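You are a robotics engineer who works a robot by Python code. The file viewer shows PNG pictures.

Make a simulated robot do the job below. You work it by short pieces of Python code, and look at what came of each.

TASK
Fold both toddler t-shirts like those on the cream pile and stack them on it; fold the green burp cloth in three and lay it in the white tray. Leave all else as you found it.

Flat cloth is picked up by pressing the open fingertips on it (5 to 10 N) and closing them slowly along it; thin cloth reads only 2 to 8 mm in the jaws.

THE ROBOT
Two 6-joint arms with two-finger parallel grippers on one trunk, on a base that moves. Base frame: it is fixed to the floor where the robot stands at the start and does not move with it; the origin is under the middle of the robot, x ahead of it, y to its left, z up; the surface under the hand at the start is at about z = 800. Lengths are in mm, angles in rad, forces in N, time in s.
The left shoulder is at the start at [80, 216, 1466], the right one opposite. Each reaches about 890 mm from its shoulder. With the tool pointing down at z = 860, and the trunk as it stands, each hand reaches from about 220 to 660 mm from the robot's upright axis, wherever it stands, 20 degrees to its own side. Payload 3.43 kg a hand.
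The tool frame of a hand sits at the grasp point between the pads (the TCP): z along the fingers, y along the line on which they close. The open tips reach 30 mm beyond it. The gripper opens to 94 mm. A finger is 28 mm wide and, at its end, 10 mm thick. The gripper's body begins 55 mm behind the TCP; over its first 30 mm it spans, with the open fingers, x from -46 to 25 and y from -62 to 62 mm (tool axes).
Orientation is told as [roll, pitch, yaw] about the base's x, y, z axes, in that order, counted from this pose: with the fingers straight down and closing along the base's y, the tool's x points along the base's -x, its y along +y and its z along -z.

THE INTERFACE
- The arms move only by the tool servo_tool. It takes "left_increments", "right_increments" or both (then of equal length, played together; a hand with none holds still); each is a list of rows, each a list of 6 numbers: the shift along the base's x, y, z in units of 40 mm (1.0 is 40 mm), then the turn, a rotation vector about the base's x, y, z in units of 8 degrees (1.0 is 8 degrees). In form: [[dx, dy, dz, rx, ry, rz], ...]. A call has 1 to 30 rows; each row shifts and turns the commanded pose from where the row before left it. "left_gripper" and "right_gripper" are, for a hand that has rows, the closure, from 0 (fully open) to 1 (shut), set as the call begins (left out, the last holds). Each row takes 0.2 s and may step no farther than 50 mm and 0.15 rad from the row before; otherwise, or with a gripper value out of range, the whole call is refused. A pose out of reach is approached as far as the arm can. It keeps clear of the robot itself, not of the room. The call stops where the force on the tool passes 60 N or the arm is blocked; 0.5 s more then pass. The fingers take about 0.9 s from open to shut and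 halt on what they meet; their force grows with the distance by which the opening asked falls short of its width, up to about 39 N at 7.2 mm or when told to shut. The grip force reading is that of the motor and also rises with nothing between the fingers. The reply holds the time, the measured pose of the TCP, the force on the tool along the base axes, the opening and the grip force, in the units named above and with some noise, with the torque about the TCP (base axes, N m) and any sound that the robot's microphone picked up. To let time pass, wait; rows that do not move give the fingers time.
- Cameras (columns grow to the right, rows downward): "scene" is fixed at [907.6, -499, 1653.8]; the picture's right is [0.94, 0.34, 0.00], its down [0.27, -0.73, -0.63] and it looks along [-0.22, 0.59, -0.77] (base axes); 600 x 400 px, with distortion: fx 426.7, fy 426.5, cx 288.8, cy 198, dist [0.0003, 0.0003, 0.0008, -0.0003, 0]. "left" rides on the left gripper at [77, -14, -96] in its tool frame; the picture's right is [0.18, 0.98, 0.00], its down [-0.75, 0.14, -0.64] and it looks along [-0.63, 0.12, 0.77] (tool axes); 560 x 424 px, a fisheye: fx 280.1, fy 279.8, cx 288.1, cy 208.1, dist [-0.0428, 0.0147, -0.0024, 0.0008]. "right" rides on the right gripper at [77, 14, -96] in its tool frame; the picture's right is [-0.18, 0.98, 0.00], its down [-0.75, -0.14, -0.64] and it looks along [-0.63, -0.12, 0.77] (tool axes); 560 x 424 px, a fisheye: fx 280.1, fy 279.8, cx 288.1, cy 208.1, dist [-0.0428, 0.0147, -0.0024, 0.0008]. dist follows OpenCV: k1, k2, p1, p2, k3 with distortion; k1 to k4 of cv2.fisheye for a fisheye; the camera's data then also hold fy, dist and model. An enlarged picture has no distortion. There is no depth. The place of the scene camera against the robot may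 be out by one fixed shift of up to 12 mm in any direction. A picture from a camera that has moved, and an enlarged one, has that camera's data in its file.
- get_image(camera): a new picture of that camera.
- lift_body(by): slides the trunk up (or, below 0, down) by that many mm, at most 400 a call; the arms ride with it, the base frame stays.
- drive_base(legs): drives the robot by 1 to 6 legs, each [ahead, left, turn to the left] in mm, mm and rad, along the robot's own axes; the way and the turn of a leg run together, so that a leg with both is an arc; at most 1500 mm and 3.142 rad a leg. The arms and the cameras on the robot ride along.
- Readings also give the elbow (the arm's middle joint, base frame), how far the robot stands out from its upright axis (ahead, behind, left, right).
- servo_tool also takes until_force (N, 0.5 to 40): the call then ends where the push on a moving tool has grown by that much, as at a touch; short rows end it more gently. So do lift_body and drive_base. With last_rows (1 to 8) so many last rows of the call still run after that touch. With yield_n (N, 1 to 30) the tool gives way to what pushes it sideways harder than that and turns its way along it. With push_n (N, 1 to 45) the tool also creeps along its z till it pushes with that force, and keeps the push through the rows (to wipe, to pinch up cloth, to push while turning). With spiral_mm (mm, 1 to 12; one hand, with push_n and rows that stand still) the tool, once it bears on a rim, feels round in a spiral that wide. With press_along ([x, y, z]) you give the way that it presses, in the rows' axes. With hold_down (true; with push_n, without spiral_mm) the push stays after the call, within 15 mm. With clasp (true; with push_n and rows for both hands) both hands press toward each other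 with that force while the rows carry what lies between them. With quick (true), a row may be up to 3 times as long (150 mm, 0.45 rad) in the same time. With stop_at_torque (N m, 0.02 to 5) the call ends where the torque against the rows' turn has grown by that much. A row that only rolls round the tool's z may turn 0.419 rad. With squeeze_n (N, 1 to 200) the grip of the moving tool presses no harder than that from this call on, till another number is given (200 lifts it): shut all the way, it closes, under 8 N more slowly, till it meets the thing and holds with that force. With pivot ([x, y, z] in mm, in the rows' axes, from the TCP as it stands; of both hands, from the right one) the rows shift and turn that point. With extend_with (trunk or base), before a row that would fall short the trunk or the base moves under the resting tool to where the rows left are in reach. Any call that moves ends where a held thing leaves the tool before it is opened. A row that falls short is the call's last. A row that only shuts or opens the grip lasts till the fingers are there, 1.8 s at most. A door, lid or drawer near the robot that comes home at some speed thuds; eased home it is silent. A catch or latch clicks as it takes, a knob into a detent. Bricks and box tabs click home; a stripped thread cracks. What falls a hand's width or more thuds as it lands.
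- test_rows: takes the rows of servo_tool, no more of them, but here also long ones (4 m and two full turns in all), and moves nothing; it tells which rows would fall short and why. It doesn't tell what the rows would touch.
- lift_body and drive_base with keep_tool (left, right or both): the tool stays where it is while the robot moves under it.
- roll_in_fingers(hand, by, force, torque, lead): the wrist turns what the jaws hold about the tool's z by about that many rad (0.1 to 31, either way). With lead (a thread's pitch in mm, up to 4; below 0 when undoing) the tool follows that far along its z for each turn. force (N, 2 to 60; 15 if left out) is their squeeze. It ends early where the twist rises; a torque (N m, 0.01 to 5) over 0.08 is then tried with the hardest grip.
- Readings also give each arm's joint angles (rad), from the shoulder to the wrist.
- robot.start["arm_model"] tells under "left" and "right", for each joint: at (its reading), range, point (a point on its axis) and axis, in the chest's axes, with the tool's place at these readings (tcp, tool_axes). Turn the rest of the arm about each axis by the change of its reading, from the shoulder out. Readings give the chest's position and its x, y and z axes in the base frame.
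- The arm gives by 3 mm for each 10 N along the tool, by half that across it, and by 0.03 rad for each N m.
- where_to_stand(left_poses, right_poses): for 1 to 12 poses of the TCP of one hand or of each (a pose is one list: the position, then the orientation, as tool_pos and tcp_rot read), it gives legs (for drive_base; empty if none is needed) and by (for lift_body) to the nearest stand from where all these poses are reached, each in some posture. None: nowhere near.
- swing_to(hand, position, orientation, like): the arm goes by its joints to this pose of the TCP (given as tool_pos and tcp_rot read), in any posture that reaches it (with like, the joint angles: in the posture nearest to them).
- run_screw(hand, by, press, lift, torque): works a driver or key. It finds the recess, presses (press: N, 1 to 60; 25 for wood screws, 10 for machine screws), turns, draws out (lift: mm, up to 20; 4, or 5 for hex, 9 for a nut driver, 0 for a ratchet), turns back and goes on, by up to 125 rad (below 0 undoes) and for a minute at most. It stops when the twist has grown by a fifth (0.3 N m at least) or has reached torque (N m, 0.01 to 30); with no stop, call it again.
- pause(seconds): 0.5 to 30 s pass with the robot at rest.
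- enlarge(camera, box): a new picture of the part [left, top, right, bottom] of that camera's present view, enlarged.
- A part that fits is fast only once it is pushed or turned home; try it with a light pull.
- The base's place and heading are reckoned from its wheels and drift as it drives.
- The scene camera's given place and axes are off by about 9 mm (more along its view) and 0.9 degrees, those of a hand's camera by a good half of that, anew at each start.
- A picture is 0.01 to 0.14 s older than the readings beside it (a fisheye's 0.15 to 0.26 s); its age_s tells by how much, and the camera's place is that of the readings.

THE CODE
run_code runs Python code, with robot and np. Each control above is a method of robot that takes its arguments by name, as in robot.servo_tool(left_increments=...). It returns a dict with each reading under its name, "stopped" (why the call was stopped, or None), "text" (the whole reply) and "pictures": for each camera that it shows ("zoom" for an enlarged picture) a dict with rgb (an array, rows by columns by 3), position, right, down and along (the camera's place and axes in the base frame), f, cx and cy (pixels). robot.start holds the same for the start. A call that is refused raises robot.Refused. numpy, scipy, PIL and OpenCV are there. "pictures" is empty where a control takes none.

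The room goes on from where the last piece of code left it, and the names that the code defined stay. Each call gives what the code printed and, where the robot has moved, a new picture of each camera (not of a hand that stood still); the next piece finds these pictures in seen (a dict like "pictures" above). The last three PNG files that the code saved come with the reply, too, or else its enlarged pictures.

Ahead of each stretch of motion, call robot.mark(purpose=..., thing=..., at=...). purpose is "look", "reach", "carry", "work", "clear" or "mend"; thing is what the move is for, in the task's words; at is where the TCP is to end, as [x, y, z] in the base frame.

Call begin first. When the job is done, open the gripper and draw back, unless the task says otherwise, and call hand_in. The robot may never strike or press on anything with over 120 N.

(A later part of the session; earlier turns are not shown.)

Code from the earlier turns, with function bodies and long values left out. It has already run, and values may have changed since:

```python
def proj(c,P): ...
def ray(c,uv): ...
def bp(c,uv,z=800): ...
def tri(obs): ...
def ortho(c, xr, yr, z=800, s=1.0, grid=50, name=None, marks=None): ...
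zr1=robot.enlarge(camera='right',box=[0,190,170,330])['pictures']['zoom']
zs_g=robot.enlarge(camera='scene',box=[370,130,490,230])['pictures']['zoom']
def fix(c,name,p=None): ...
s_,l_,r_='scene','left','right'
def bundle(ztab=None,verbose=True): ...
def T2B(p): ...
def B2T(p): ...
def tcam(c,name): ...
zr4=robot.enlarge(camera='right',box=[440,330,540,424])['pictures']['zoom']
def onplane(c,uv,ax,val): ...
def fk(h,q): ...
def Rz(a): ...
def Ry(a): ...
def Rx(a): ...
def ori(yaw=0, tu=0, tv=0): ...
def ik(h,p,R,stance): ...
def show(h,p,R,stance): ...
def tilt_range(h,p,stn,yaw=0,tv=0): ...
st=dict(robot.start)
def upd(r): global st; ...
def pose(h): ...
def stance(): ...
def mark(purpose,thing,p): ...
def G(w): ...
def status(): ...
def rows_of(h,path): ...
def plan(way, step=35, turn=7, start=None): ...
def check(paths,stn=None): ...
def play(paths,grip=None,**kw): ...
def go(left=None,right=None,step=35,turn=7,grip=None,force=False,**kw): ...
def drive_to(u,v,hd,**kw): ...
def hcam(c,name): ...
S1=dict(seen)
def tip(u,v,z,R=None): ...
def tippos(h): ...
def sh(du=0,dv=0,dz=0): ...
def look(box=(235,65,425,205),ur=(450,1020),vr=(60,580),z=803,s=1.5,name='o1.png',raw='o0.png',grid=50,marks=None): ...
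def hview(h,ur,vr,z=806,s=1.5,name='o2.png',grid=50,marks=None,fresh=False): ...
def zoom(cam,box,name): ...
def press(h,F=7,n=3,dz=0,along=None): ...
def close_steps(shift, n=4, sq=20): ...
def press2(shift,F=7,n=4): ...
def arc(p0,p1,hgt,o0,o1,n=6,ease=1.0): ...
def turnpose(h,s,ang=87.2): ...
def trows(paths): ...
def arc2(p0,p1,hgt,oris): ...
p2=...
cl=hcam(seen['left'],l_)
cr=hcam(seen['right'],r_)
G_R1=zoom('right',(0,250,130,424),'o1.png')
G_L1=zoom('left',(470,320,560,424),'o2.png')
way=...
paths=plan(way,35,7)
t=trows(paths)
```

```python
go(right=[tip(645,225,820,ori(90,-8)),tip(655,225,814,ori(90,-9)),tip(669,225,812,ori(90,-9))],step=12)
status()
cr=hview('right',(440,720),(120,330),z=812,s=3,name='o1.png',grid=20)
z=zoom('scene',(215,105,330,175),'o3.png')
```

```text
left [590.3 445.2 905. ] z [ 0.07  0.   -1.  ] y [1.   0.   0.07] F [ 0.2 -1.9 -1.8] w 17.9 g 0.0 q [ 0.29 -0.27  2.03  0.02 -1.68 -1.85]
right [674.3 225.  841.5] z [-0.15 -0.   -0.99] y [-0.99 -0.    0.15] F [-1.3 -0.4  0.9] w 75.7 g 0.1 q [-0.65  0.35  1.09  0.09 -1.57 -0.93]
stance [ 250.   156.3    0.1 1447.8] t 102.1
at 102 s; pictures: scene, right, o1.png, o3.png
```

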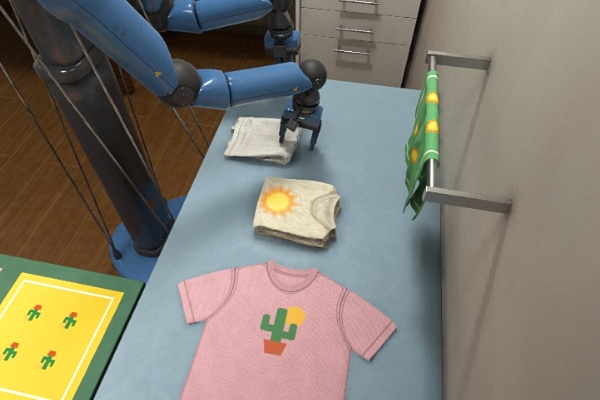

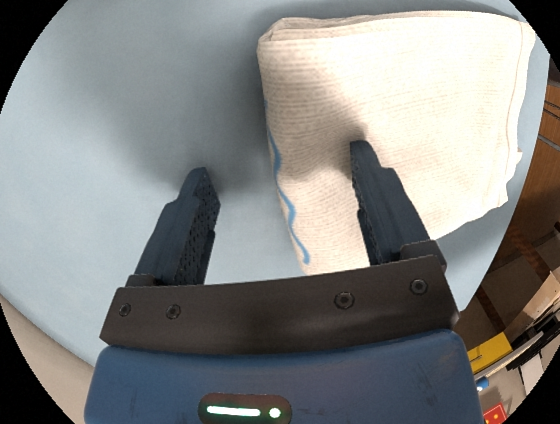

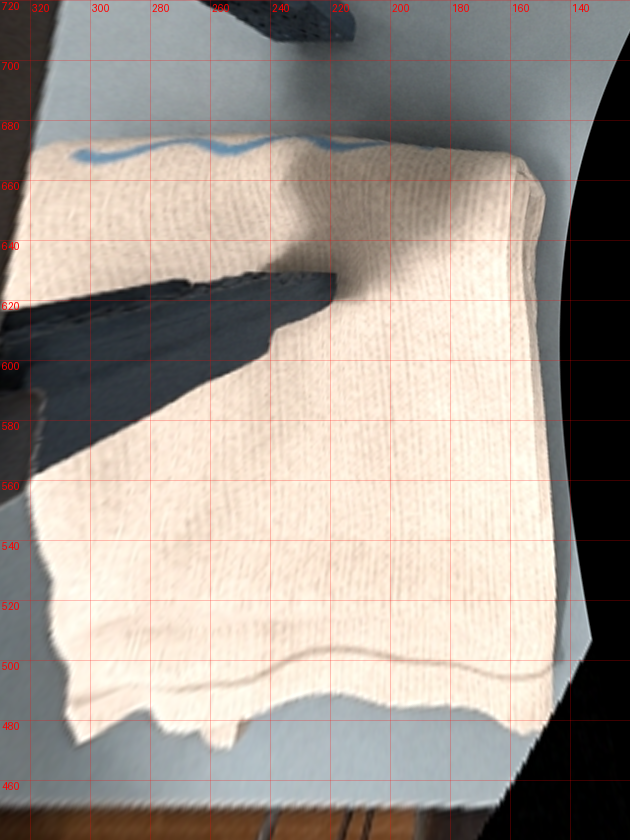

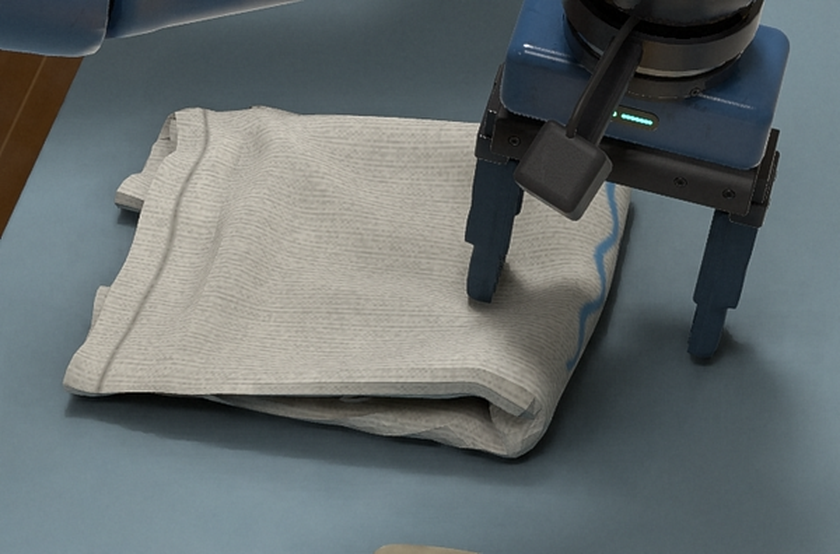

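```python
upd(robot.servo_tool(right_increments=[sh(-6,0,-2),sh(-6,0,-2)],right_gripper=G(56)))
press('right',6,4,-1); print(tippos('right'),st['right_ft_force'])
close_steps({'right':(-20,0,2.0)},n=5,sq=25)
status()
z=zoom('right',(150,40,450,290),'o1.png')
z=zoom('scene',(215,105,330,175),'o3.png')
```

```text
[657.34 224.93 805.23] [-0.1, -1.7, 7.3]
[('right', 46.1, 2.9, np.float64(805.4))] 105.3
[('right', 34.4, 2.6, np.float64(806.0))] 105.8
[('right', 23.9, 5.0, np.float64(806.4))] 106.5
[('right', 14.3, 6.0, np.float64(807.3))] 107.0
[('right', 10.8, 4.5, np.float64(807.7))] 107.6
left [590.1 445.  905.2] z [ 0.07  0.   -1.  ] y [1.   0.   0.07] F [-0.3 -1.6 -1. ] w 17.9 g 0.0 q [ 0.29 -0.27  2.03  0.02 -1.68 -1.85]
right [642.8 225.6 837.4] z [-0.15  0.01 -0.99] y [-0.99 -0.    0.15] F [ 2.8 -0.8  4.5] w 10.8 g 19.0 q [-0.69  0.27  1.2   0.1  -1.58 -0.89]
stance [ 249.6  156.2    0.1 1447.9] t 107.6
at 108 s; pictures: scene, right, o1.png, o3.png
```

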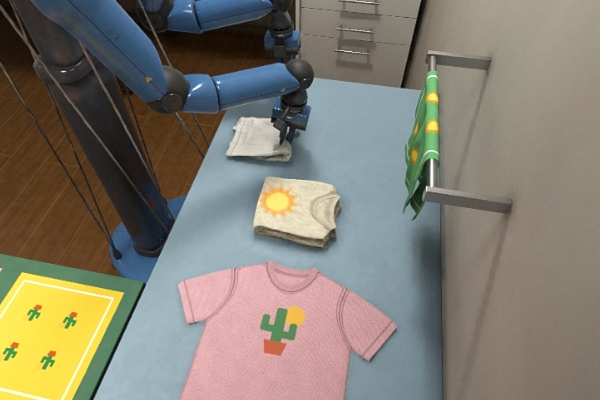

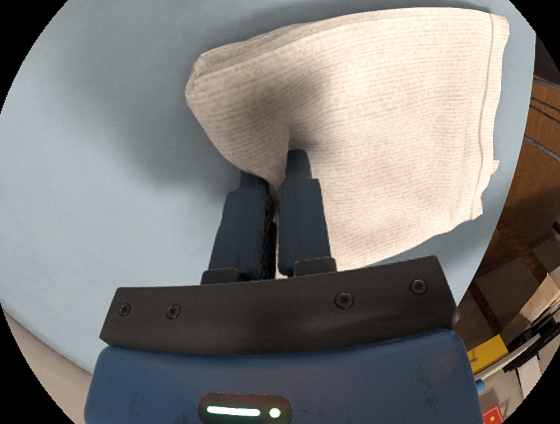

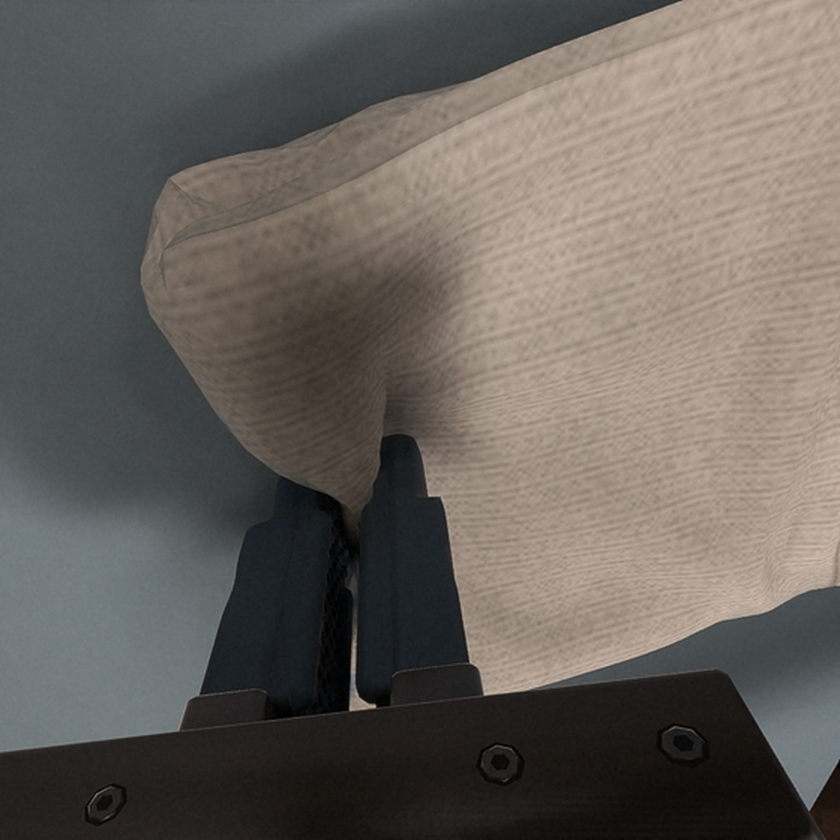

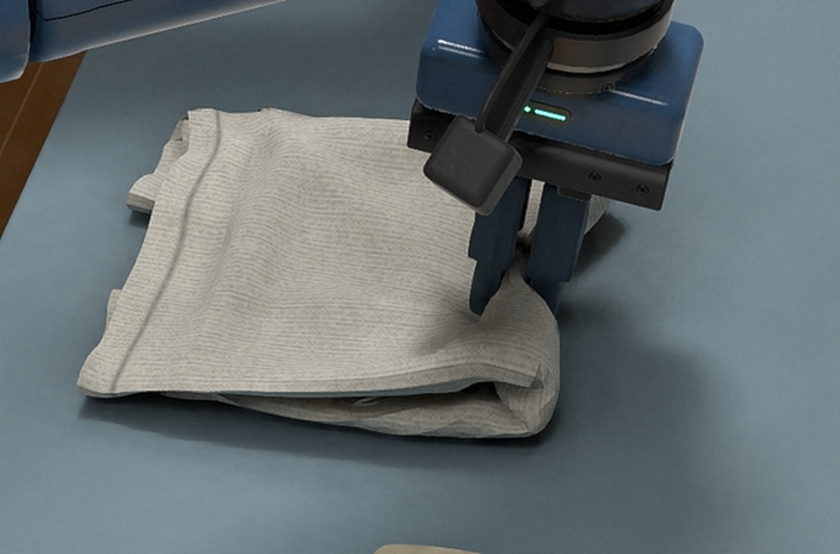

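```python
mark('carry','white toddler t-shirt',(640,0,870))
go(right=[tip(632,225,870,ori(90,-2)),tip(632,222,960,ori(90,14)),tip(680,165,1008,ori(90,24)),tip(755,50,1012,ori(90,26)),tip(785,0,1010,ori(90,28))],step=26,turn=6)
status()
z1=zoom('scene',(255,100,405,250),'o3.png')
z2=zoom('right',(130,0,430,250),'o1.png')
```

```text
left [590.2 445.1 905.1] z [ 0.07  0.   -1.  ] y [1.   0.   0.07] F [-0.7 -1.4 -1.1] w 17.9 g 0.0 q [ 0.29 -0.27  2.03  0.02 -1.68 -1.85]
right [ 769.7   -0.8 1034.1] z [ 0.47 -0.01 -0.88] y [-0.88  0.   -0.47] F [ 0.3 -3.3  2.5] w 9.7 g 22.4 q [-0.17  0.05  2.04 -0.09 -1.62 -1.42]
stance [ 249.9  156.2    0.1 1447.8] t 112.1
at 112 s; pictures: scene, right, o3.png, o1.png
```

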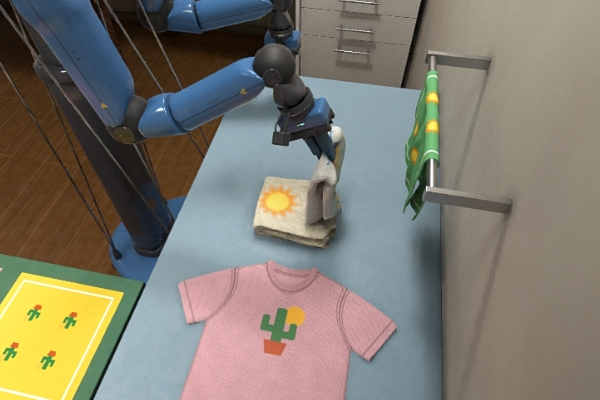

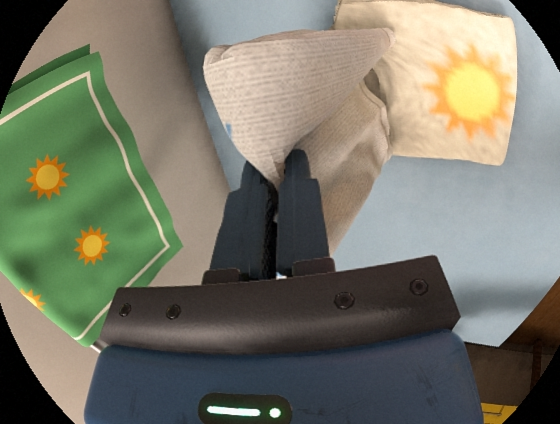

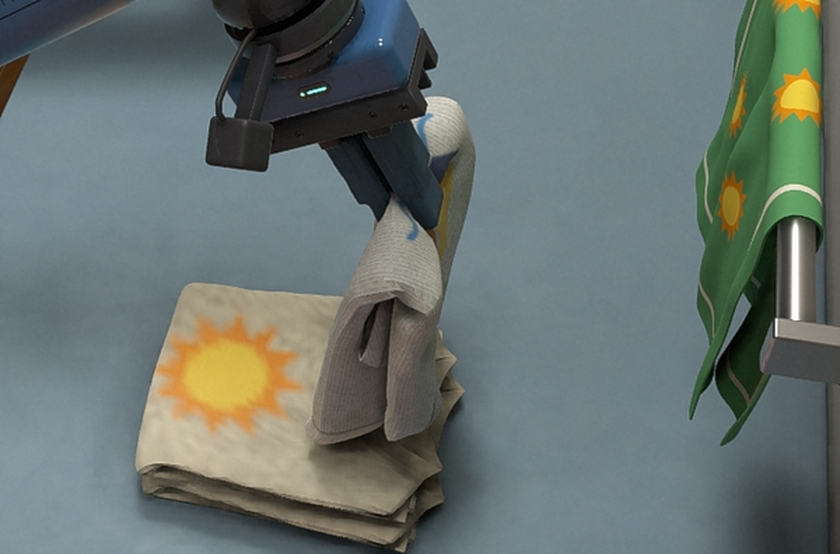

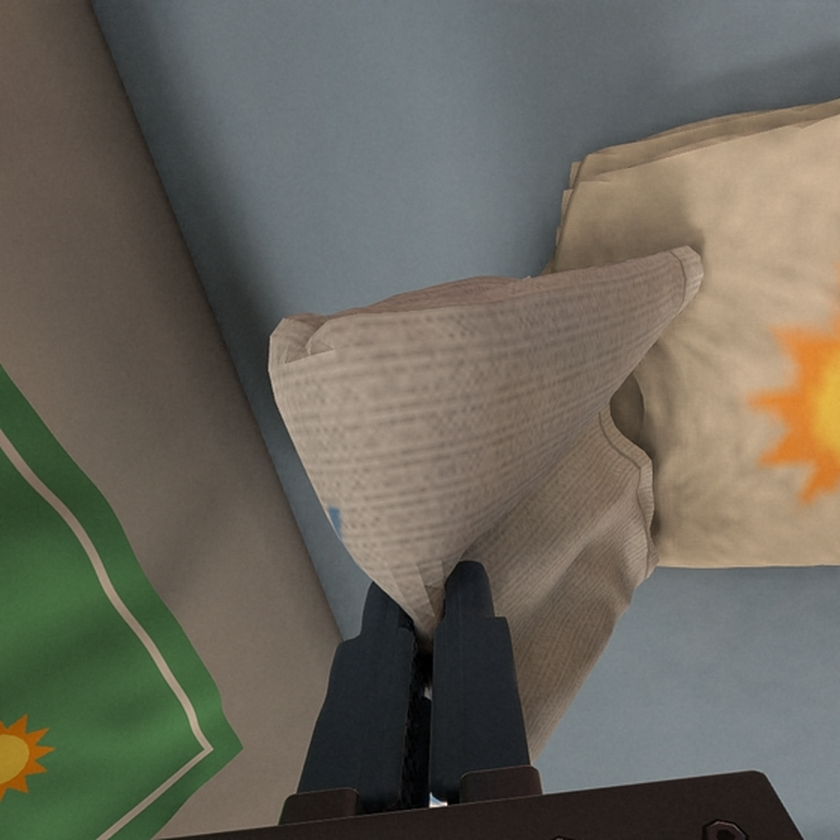

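```python
G_R2=hcam(seen['right'],r_)
print('green front right',tri([(G_R2,(101,54)),(G_L1,(268,75.3))]),tri([(G_R2,(101,54)),(tcam(zs_g,s_),(196,330))]))
print('green front left',tri([(G_R2,(183,246)),(G_L1,(268,75.3)),(G_R1,(318.7,146.7))]))
go(right=[tip(840,0,1008,ori(90,42)),tip(868,0,990,ori(90,54)),tip(858,0,968,ori(90,58))],step=22,turn=6)
status()
z1=zoom('scene',(255,100,425,260),'o3.png')
z2=zoom('right',(130,0,430,250),'o1.png')
```

```text
green front right (array([1166.36,  -71.46,  955.4 ]), [78.05295125716486, 78.05295125716512]) (array([ 943.77, -100.5 ,  997.23]), [0.4805712284563962, 0.480571228456479])
green front left (array([ 955.64,  126.41, 1001.33]), [4.7959326457443145, 3.091309980413768, 5.749660908200785])
left [590.3 445.1 905.1] z [ 0.07  0.   -1.  ] y [1.   0.   0.07] F [-0.7 -0.6 -2.2] w 17.9 g 0.0 q [ 0.29 -0.27  2.03  0.02 -1.68 -1.85]
right [832.4   0.4 984.1] z [ 0.85 -0.   -0.53] y [-0.53 -0.   -0.85] F [ 1.  -5.4  3.5] w 9.2 g 21.2 q [-0.18 -0.06  1.78 -0.23 -0.73 -1.3 ]
stance [ 249.9  156.2    0.1 1447.8] t 116.6
at 117 s; pictures: scene, right, o3.png, o1.png
```

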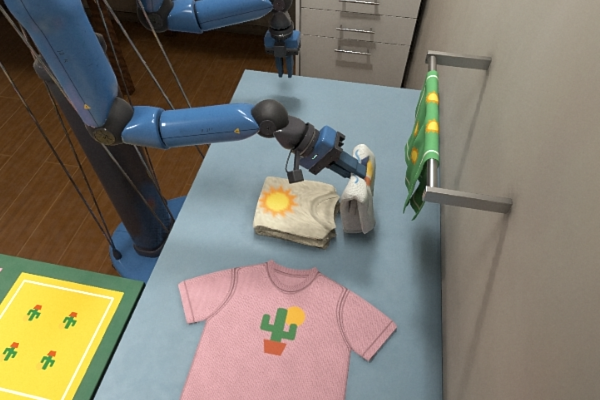

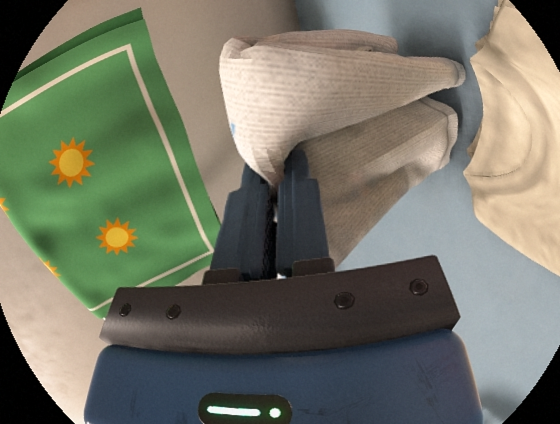

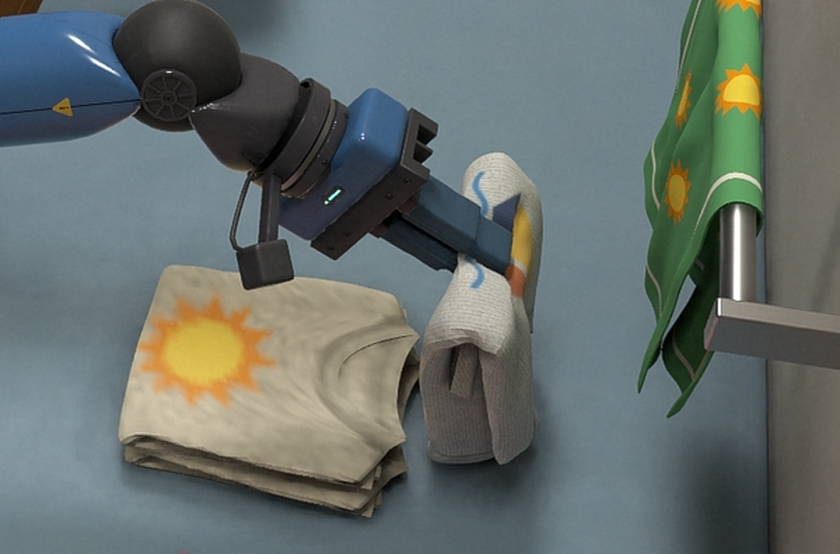

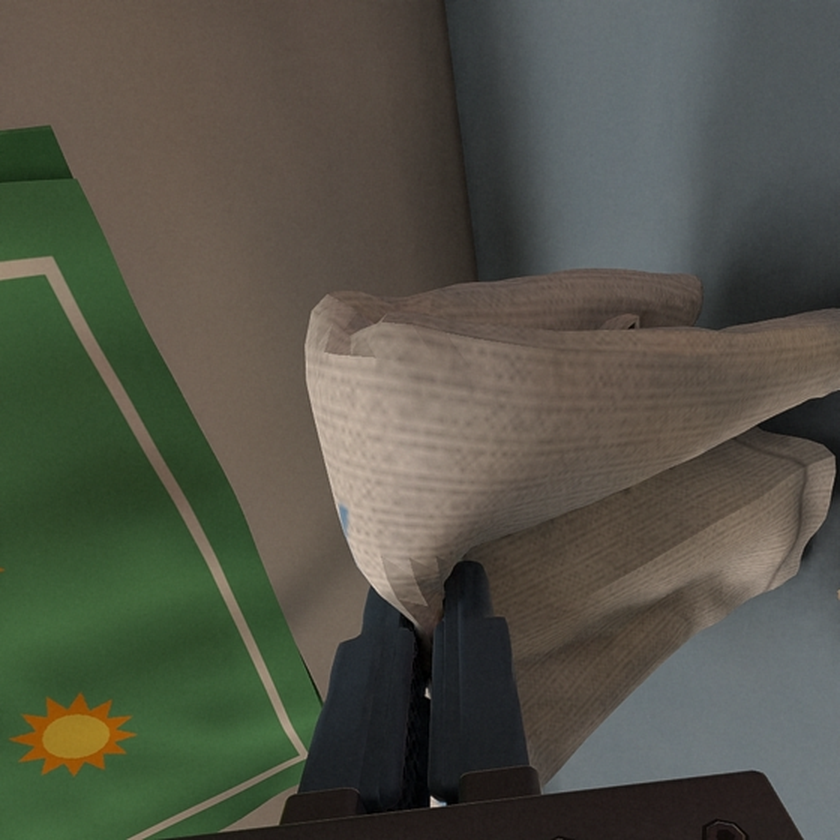

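```python
go(right=[tip(810,0,945,ori(90,58)),tip(750,0,905,ori(90,58)),tip(705,0,876,ori(90,57)),tip(676,0,862,ori(90,55))],step=20,turn=6)
status()
z1=zoom('scene',(235,150,375,260),'o3.png')
ortho(z1,(590,860),(-130,130),z=852,s=3,grid=20,name='o2.png')
z2=zoom('right',(30,0,400,280),'o1.png')
```

```text
left [590.  445.1 905.5] z [ 0.07  0.   -1.  ] y [1.   0.   0.07] F [-0.3 -0.9 -1.5] w 17.9 g 0.0 q [ 0.29 -0.28  2.03  0.02 -1.68 -1.85]
right [651.3  -0.6 878.9] z [ 0.82 -0.   -0.57] y [-0.57  0.   -0.82] F [ 0.9 -6.9  3.9] w 9.2 g 20.2 q [-0.37 -0.48  1.81 -0.67 -0.49 -0.74]
stance [ 250.   156.3    0.1 1447.9] t 120.9
at 121 s; pictures: scene, right, o3.png, o2.png, o1.png
```

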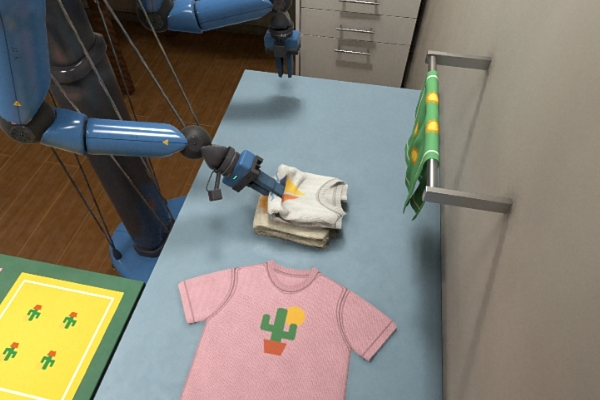

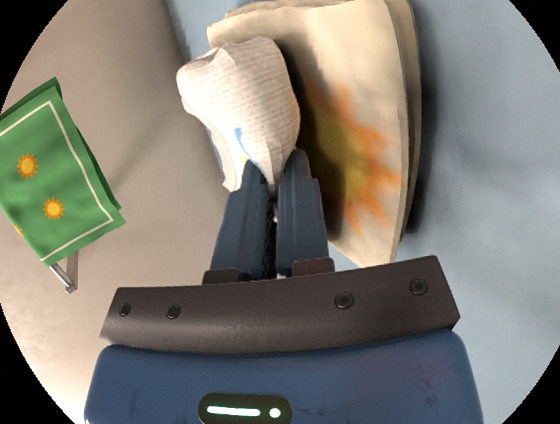

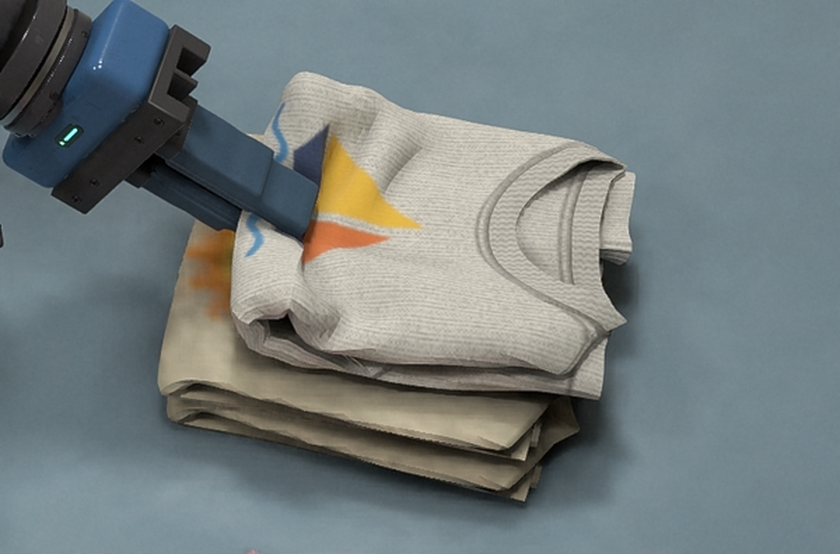

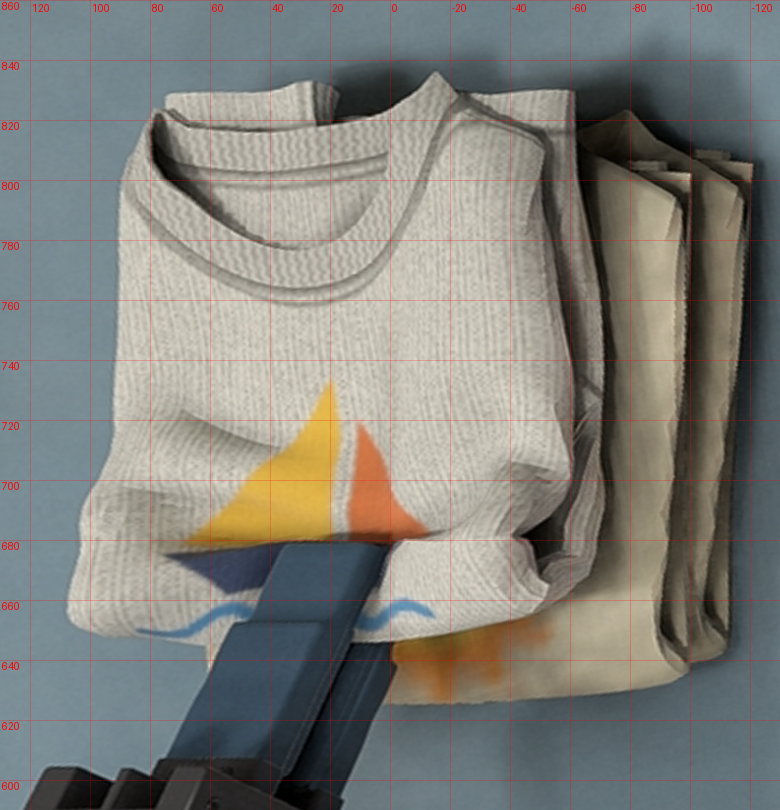

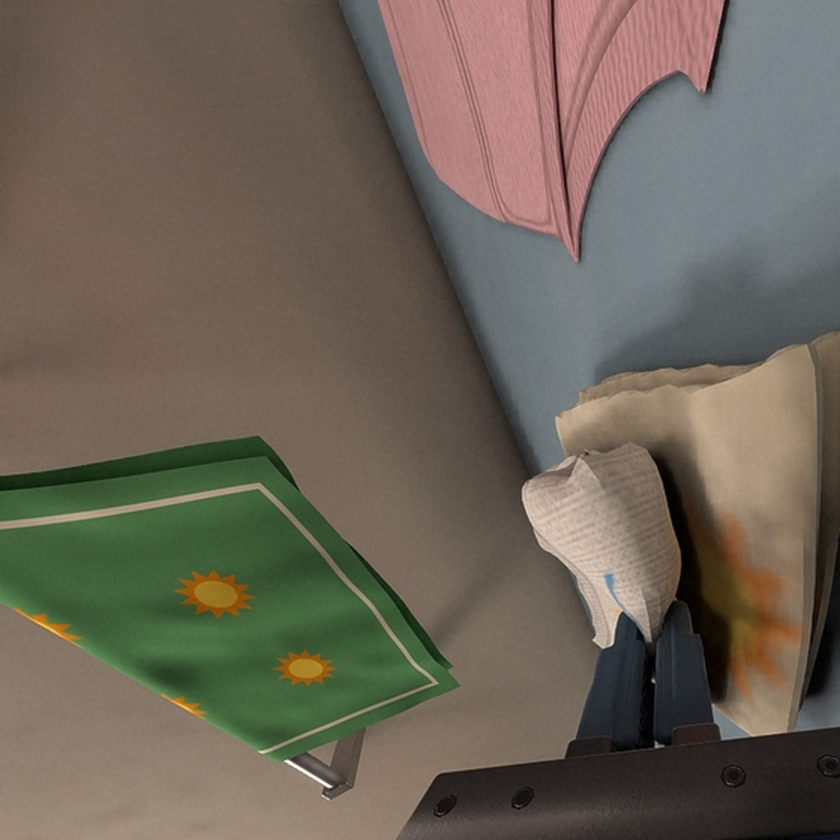

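```python
go(right=[tip(668,-12,861,ori(84,55,-5)),tip(657,-17,856,ori(84,55,-5))],step=8,turn=4)
status()
z1=zoom('scene',(235,150,375,260),'o3.png')
ortho(z1,(590,860),(-130,130),z=848,s=3,grid=20,name='o2.png')
z2=zoom('right',(30,0,480,300),'o1.png')
```

```text
left [589.8 445.1 905.5] z [ 0.07  0.   -1.  ] y [1.   0.   0.07] F [-0.7 -0.9 -1.5] w 17.9 g 0.1 q [ 0.29 -0.28  2.03  0.02 -1.68 -1.85]
right [632.2 -14.8 873.7] z [ 0.82 -0.07 -0.57] y [-0.57  0.06 -0.82] F [ 1.3 -5.   4.9] w 9.4 g 21.0 q [-0.41 -0.52  1.81 -0.83 -0.55 -0.5 ]
stance [ 249.8  156.3    0.1 1447.9] t 122.5
at 123 s; pictures: scene, right, o3.png, o2.png, o1.png
```

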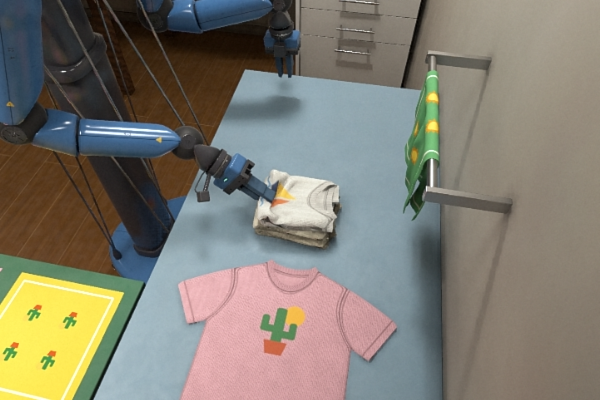

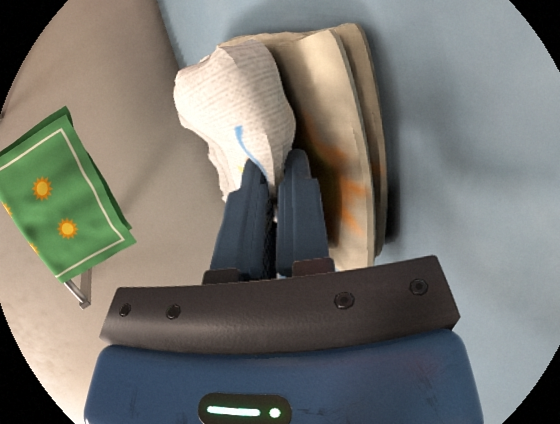

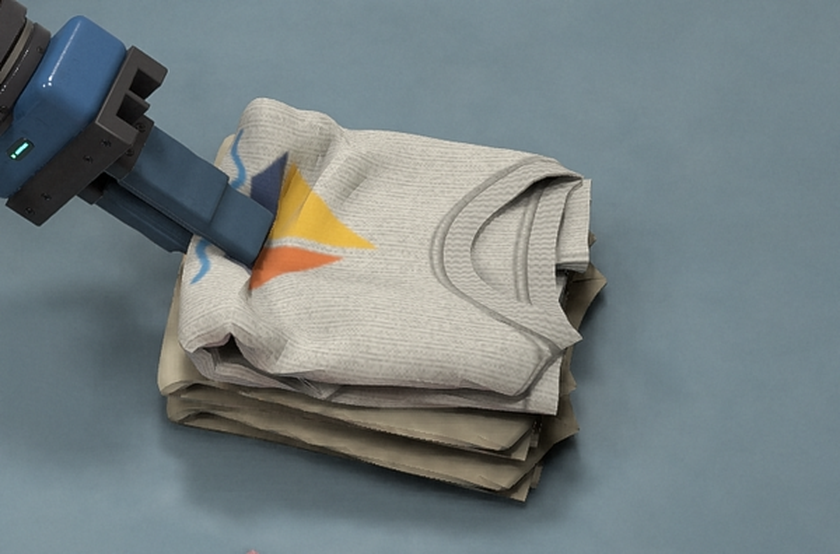

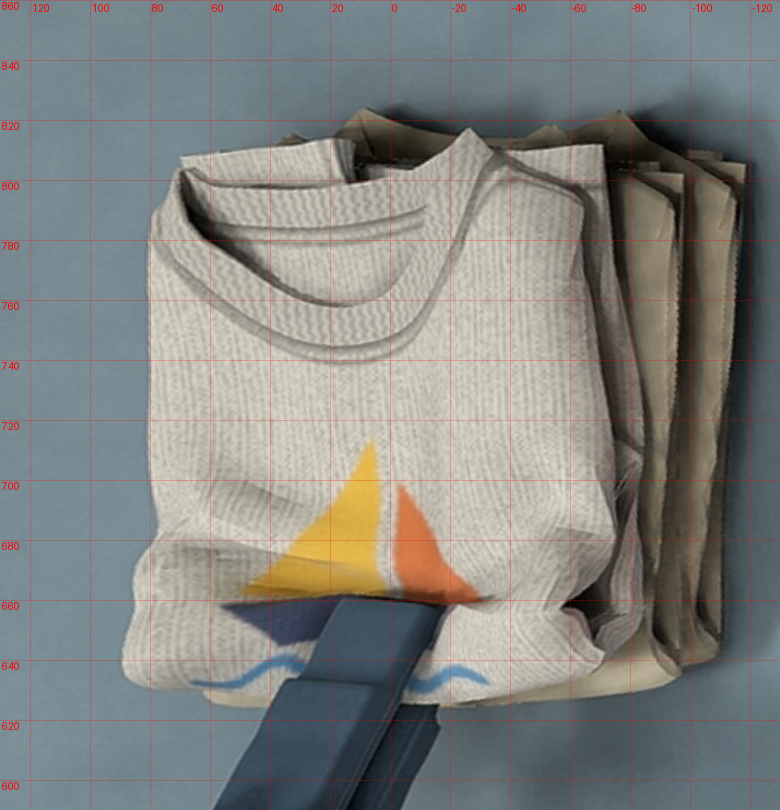

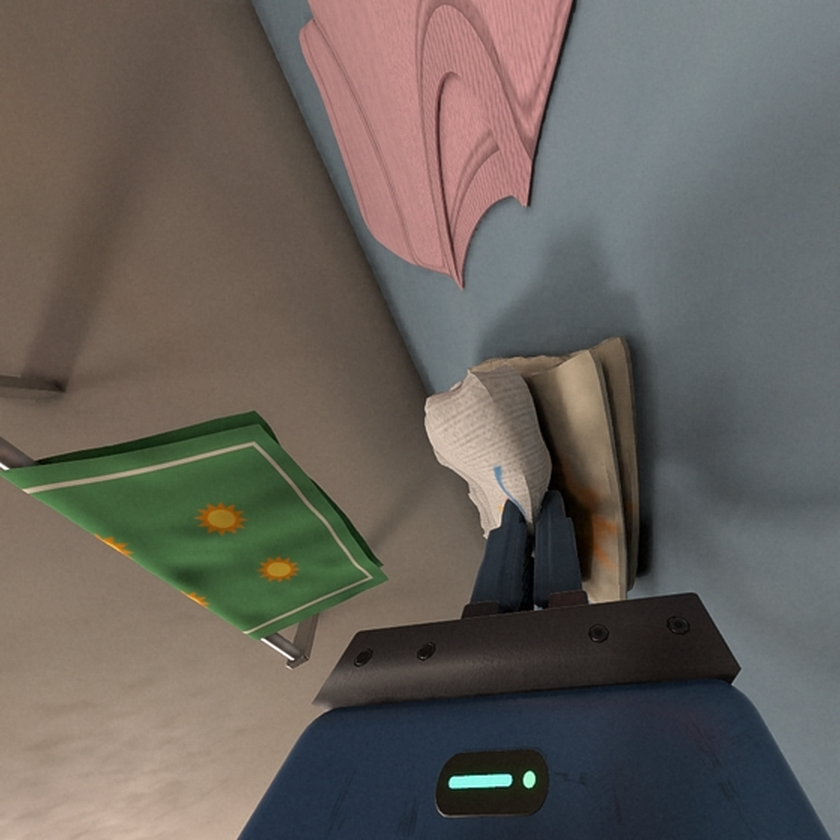

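```python
mark('clear','white toddler t-shirt',(580,-20,900))
Rr=pose('right')[1]
upd(robot.servo_tool(right_increments=[sh(4,0,6),sh(4,0,6)],right_gripper=G(38)))
p=tippos('right')
go(right=[tip(p[0]-25,p[1]+2,p[2]+2,Rr),tip(p[0]-52,p[1]+2,p[2]+8,ori(84,46,-4))],step=14,turn=5)
status()
z1=zoom('scene',(235,150,375,260),'o3.png')
ortho(z1,(590,860),(-130,130),z=852,s=3,grid=20,name='o2.png')
z2=zoom('right',(30,0,480,300),'o1.png')
```

```text
left [589.7 444.9 905.7] z [ 0.07  0.   -1.  ] y [1.   0.   0.07] F [-0.6 -0.6 -0.8] w 17.9 g 0.1 q [ 0.29 -0.28  2.03  0.02 -1.68 -1.85]
right [590.8 -13.3 897.1] z [ 0.72 -0.07 -0.69] y [-0.68  0.08 -0.73] F [ 1.6 -3.5  2.4] w 38.4 g 0.1 q [-0.49 -0.61  2.01 -0.61 -0.77 -0.67]
stance [ 249.5  156.1    0.1 1447.8] t 125.4
at 125 s; pictures: scene, right, o3.png, o2.png, o1.png
```

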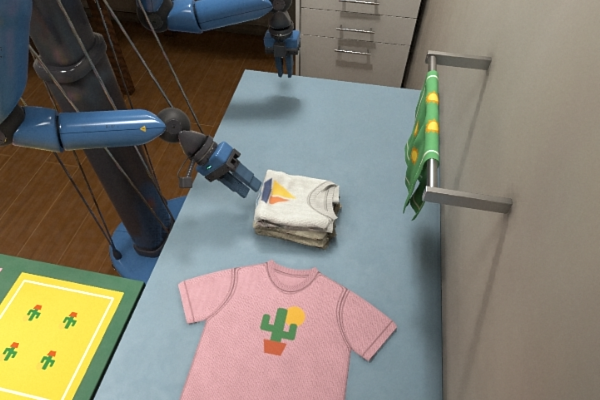

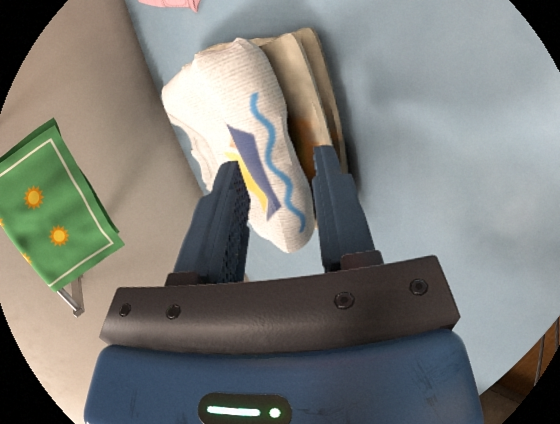

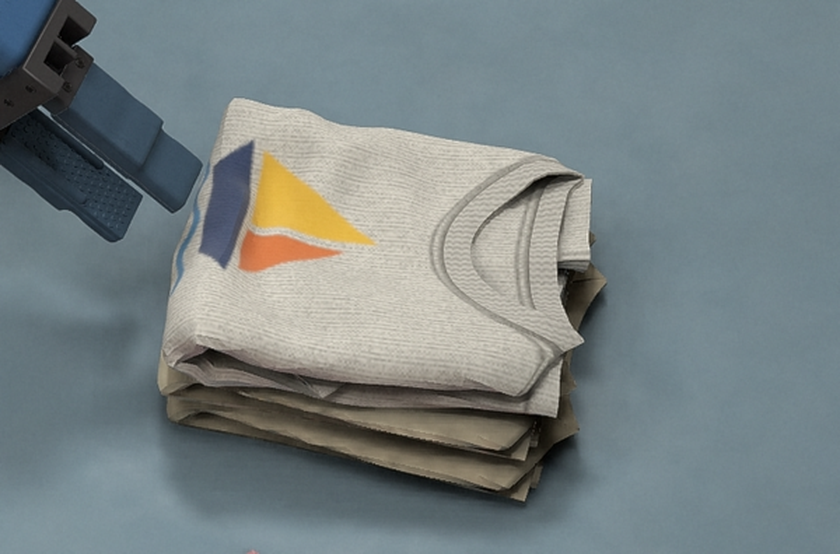

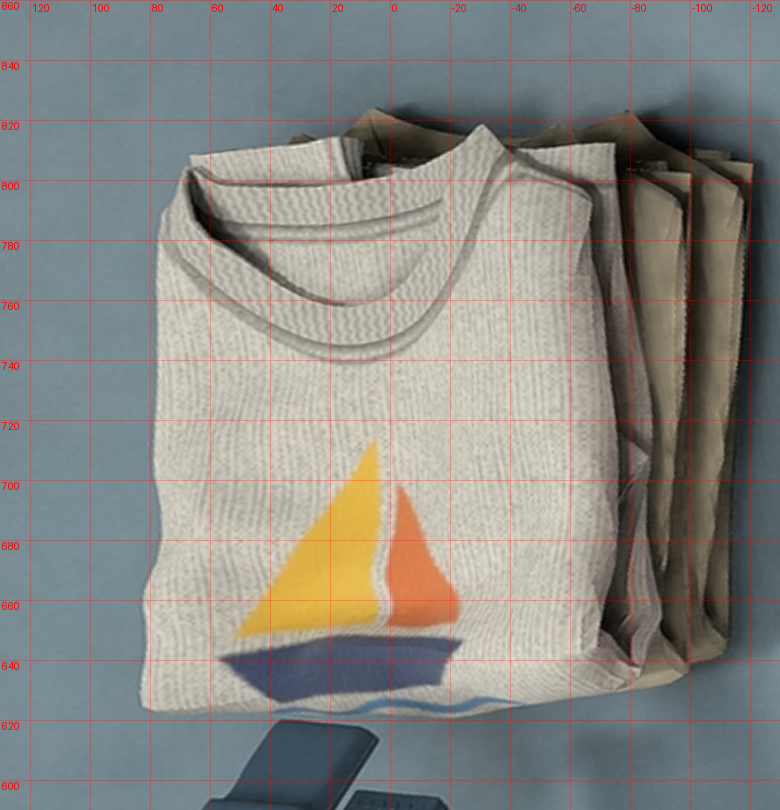

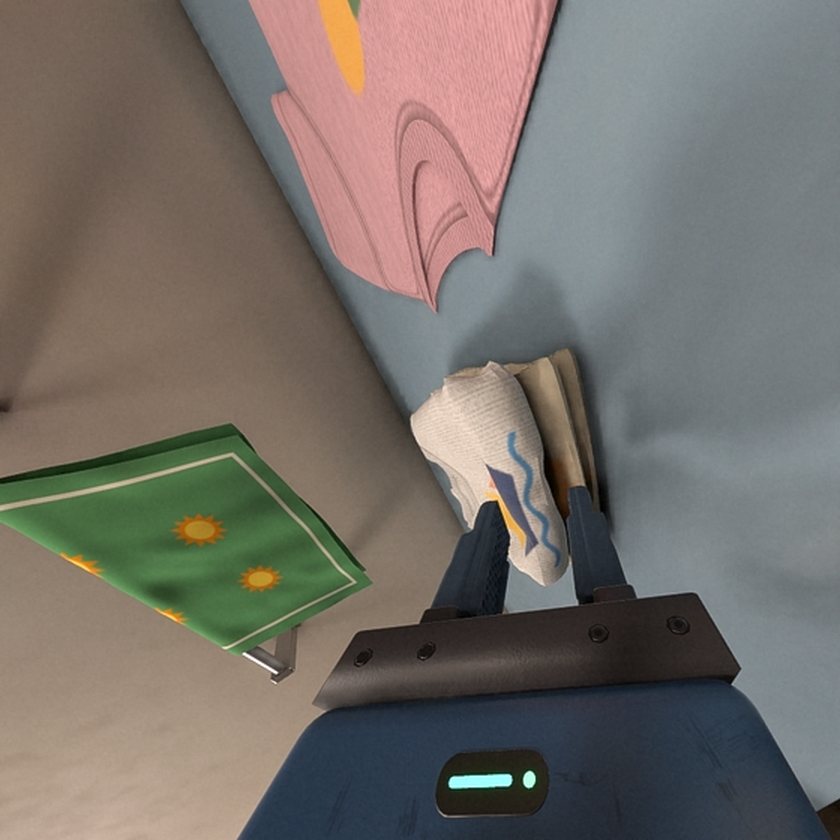

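```python
print('hull',tri([(z1,(199/1.4,252/1.4)),(z2,(505/1.5,473/1.5))]),tri([(z1,(231/1.4,267/1.4)),(z2,(485/1.5,465/1.5))]))
print('corner',tri([(z1,(197/1.4,335/1.4)),(z2,(410/1.5,415/1.5))]))
print('wave',tri([(z1,(173/1.4,289/1.4)),(z2,(513/1.5,433/1.5))]))
cp=look(box=(165,240,405,400),ur=(450,1020),vr=(-560,-80),s=1.5,grid=25)
print([bp(cp,p,804).round(1) for p in [(36,110),(57,206),(104,199),(40,395)]])
cr=hcam(S1['right'],r_); print('pink hem far',bp(cr,(38,287),803))
ortho(tcam(zr1,r_),(400,950),(-950,-450),z=840,s=1.5,grid=50,name='o2.png')
```

```text
hull (array([637.87, -32.74, 873.25]), [0.14452255828780705, 0.1445225582878761]) (array([654.88, -38.49, 875.2 ]), [0.7698257901764194, 0.7698257901762389])
corner (array([655.1 , -84.73, 898.85]), [9.509536838752672, 9.509536838752801])
wave (array([629.45, -52.18, 865.27]), [1.730731631689583, 1.7307316316894539])
[array([ 501.5, -246.7,  804. ]), array([ 551.3, -326.2,  804. ]), array([ 587.8, -312.2,  804. ]), array([ 591.1, -467.6,  804. ])]
pink hem far [ 903.87 -675.05  803.  ]
at 125 s; pictures: o0.png, o1.png, o2.png
```

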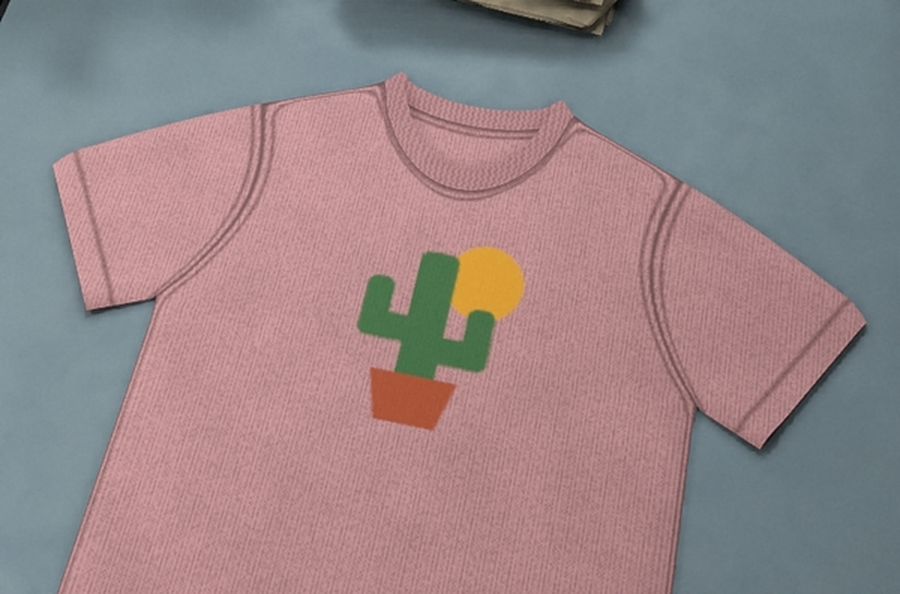

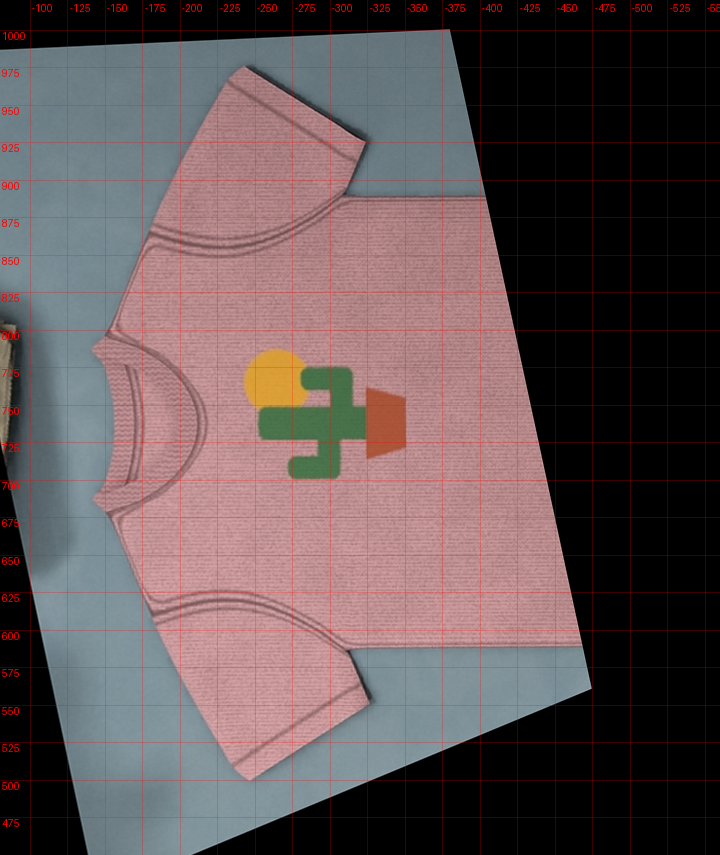

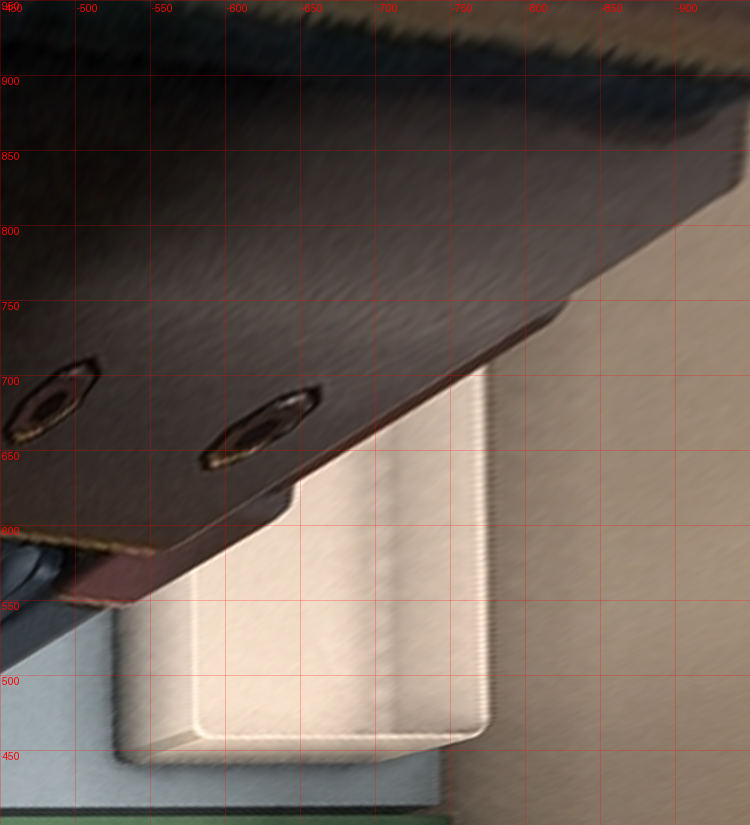

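```python
mark('reach','pink toddler t-shirt',(521,-259,832))
drive_to(162,28,-15); status()
way={'left':[tip(535,20,895,ori(-75,2)),tip(522,-215,870,ori(-60)),tip(520,-258,835,ori(-58))],
     'right':[tip(520,-370,890,ori(86,24,-2)),tip(590,-510,875,ori(90,3)),tip(598,-526,845,ori(90))]}
paths=plan(way,40,7); print(check(paths)); t=trows(paths)
if 'every row' in t['text']:
    play(paths,grip={'left':34,'right':34}); status()
    cl=hview('left',(440,720),(-360,-110),z=804,s=3,name='o1.png',grid=20)
    cr=hview('right',(420,920),(-820,-440),z=803,s=2,name='o2.png',grid=20)
```

```text
left [568.5 220.7 904.3] z [ 0.07 -0.02 -1.  ] y [ 0.96 -0.26  0.07] F [-3.1 -0.4 -0.8] w 17.9 g 0.1 q [ 0.29 -0.28  2.03  0.02 -1.68 -1.85]
right [ 449.  -221.9  897.2] z [ 0.68 -0.25 -0.69] y [-0.64  0.26 -0.72] F [-3.  -5.2  3.3] w 38.4 g 0.1 q [-0.48 -0.61  2.01 -0.6  -0.76 -0.68]
stance [ 165.3   33.2  -15.4 1447.8] t 127.2
[]
every row is in reach
left [ 519.4 -259.5  866.1] z [ 0.  0. -1.] y [0.85 0.53 0.  ] F [-1.5 -1.3 -1.6] w 33.9 g 0.1 q [-0.87  0.54  0.88 -0.   -1.42  0.12]
right [ 597.8 -527.   873.6] z [ 0.  0. -1.] y [-1. -0. -0.] F [ 0.  -1.3  1.5] w 34.3 g 0.0 q [ 0.4   0.54  0.9   0.01 -1.44 -2.24]
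stance [ 162.4   29.4  -15.3 1447.8] t 131.1
at 131 s; pictures: scene, right, left, o1.png, o2.png
```

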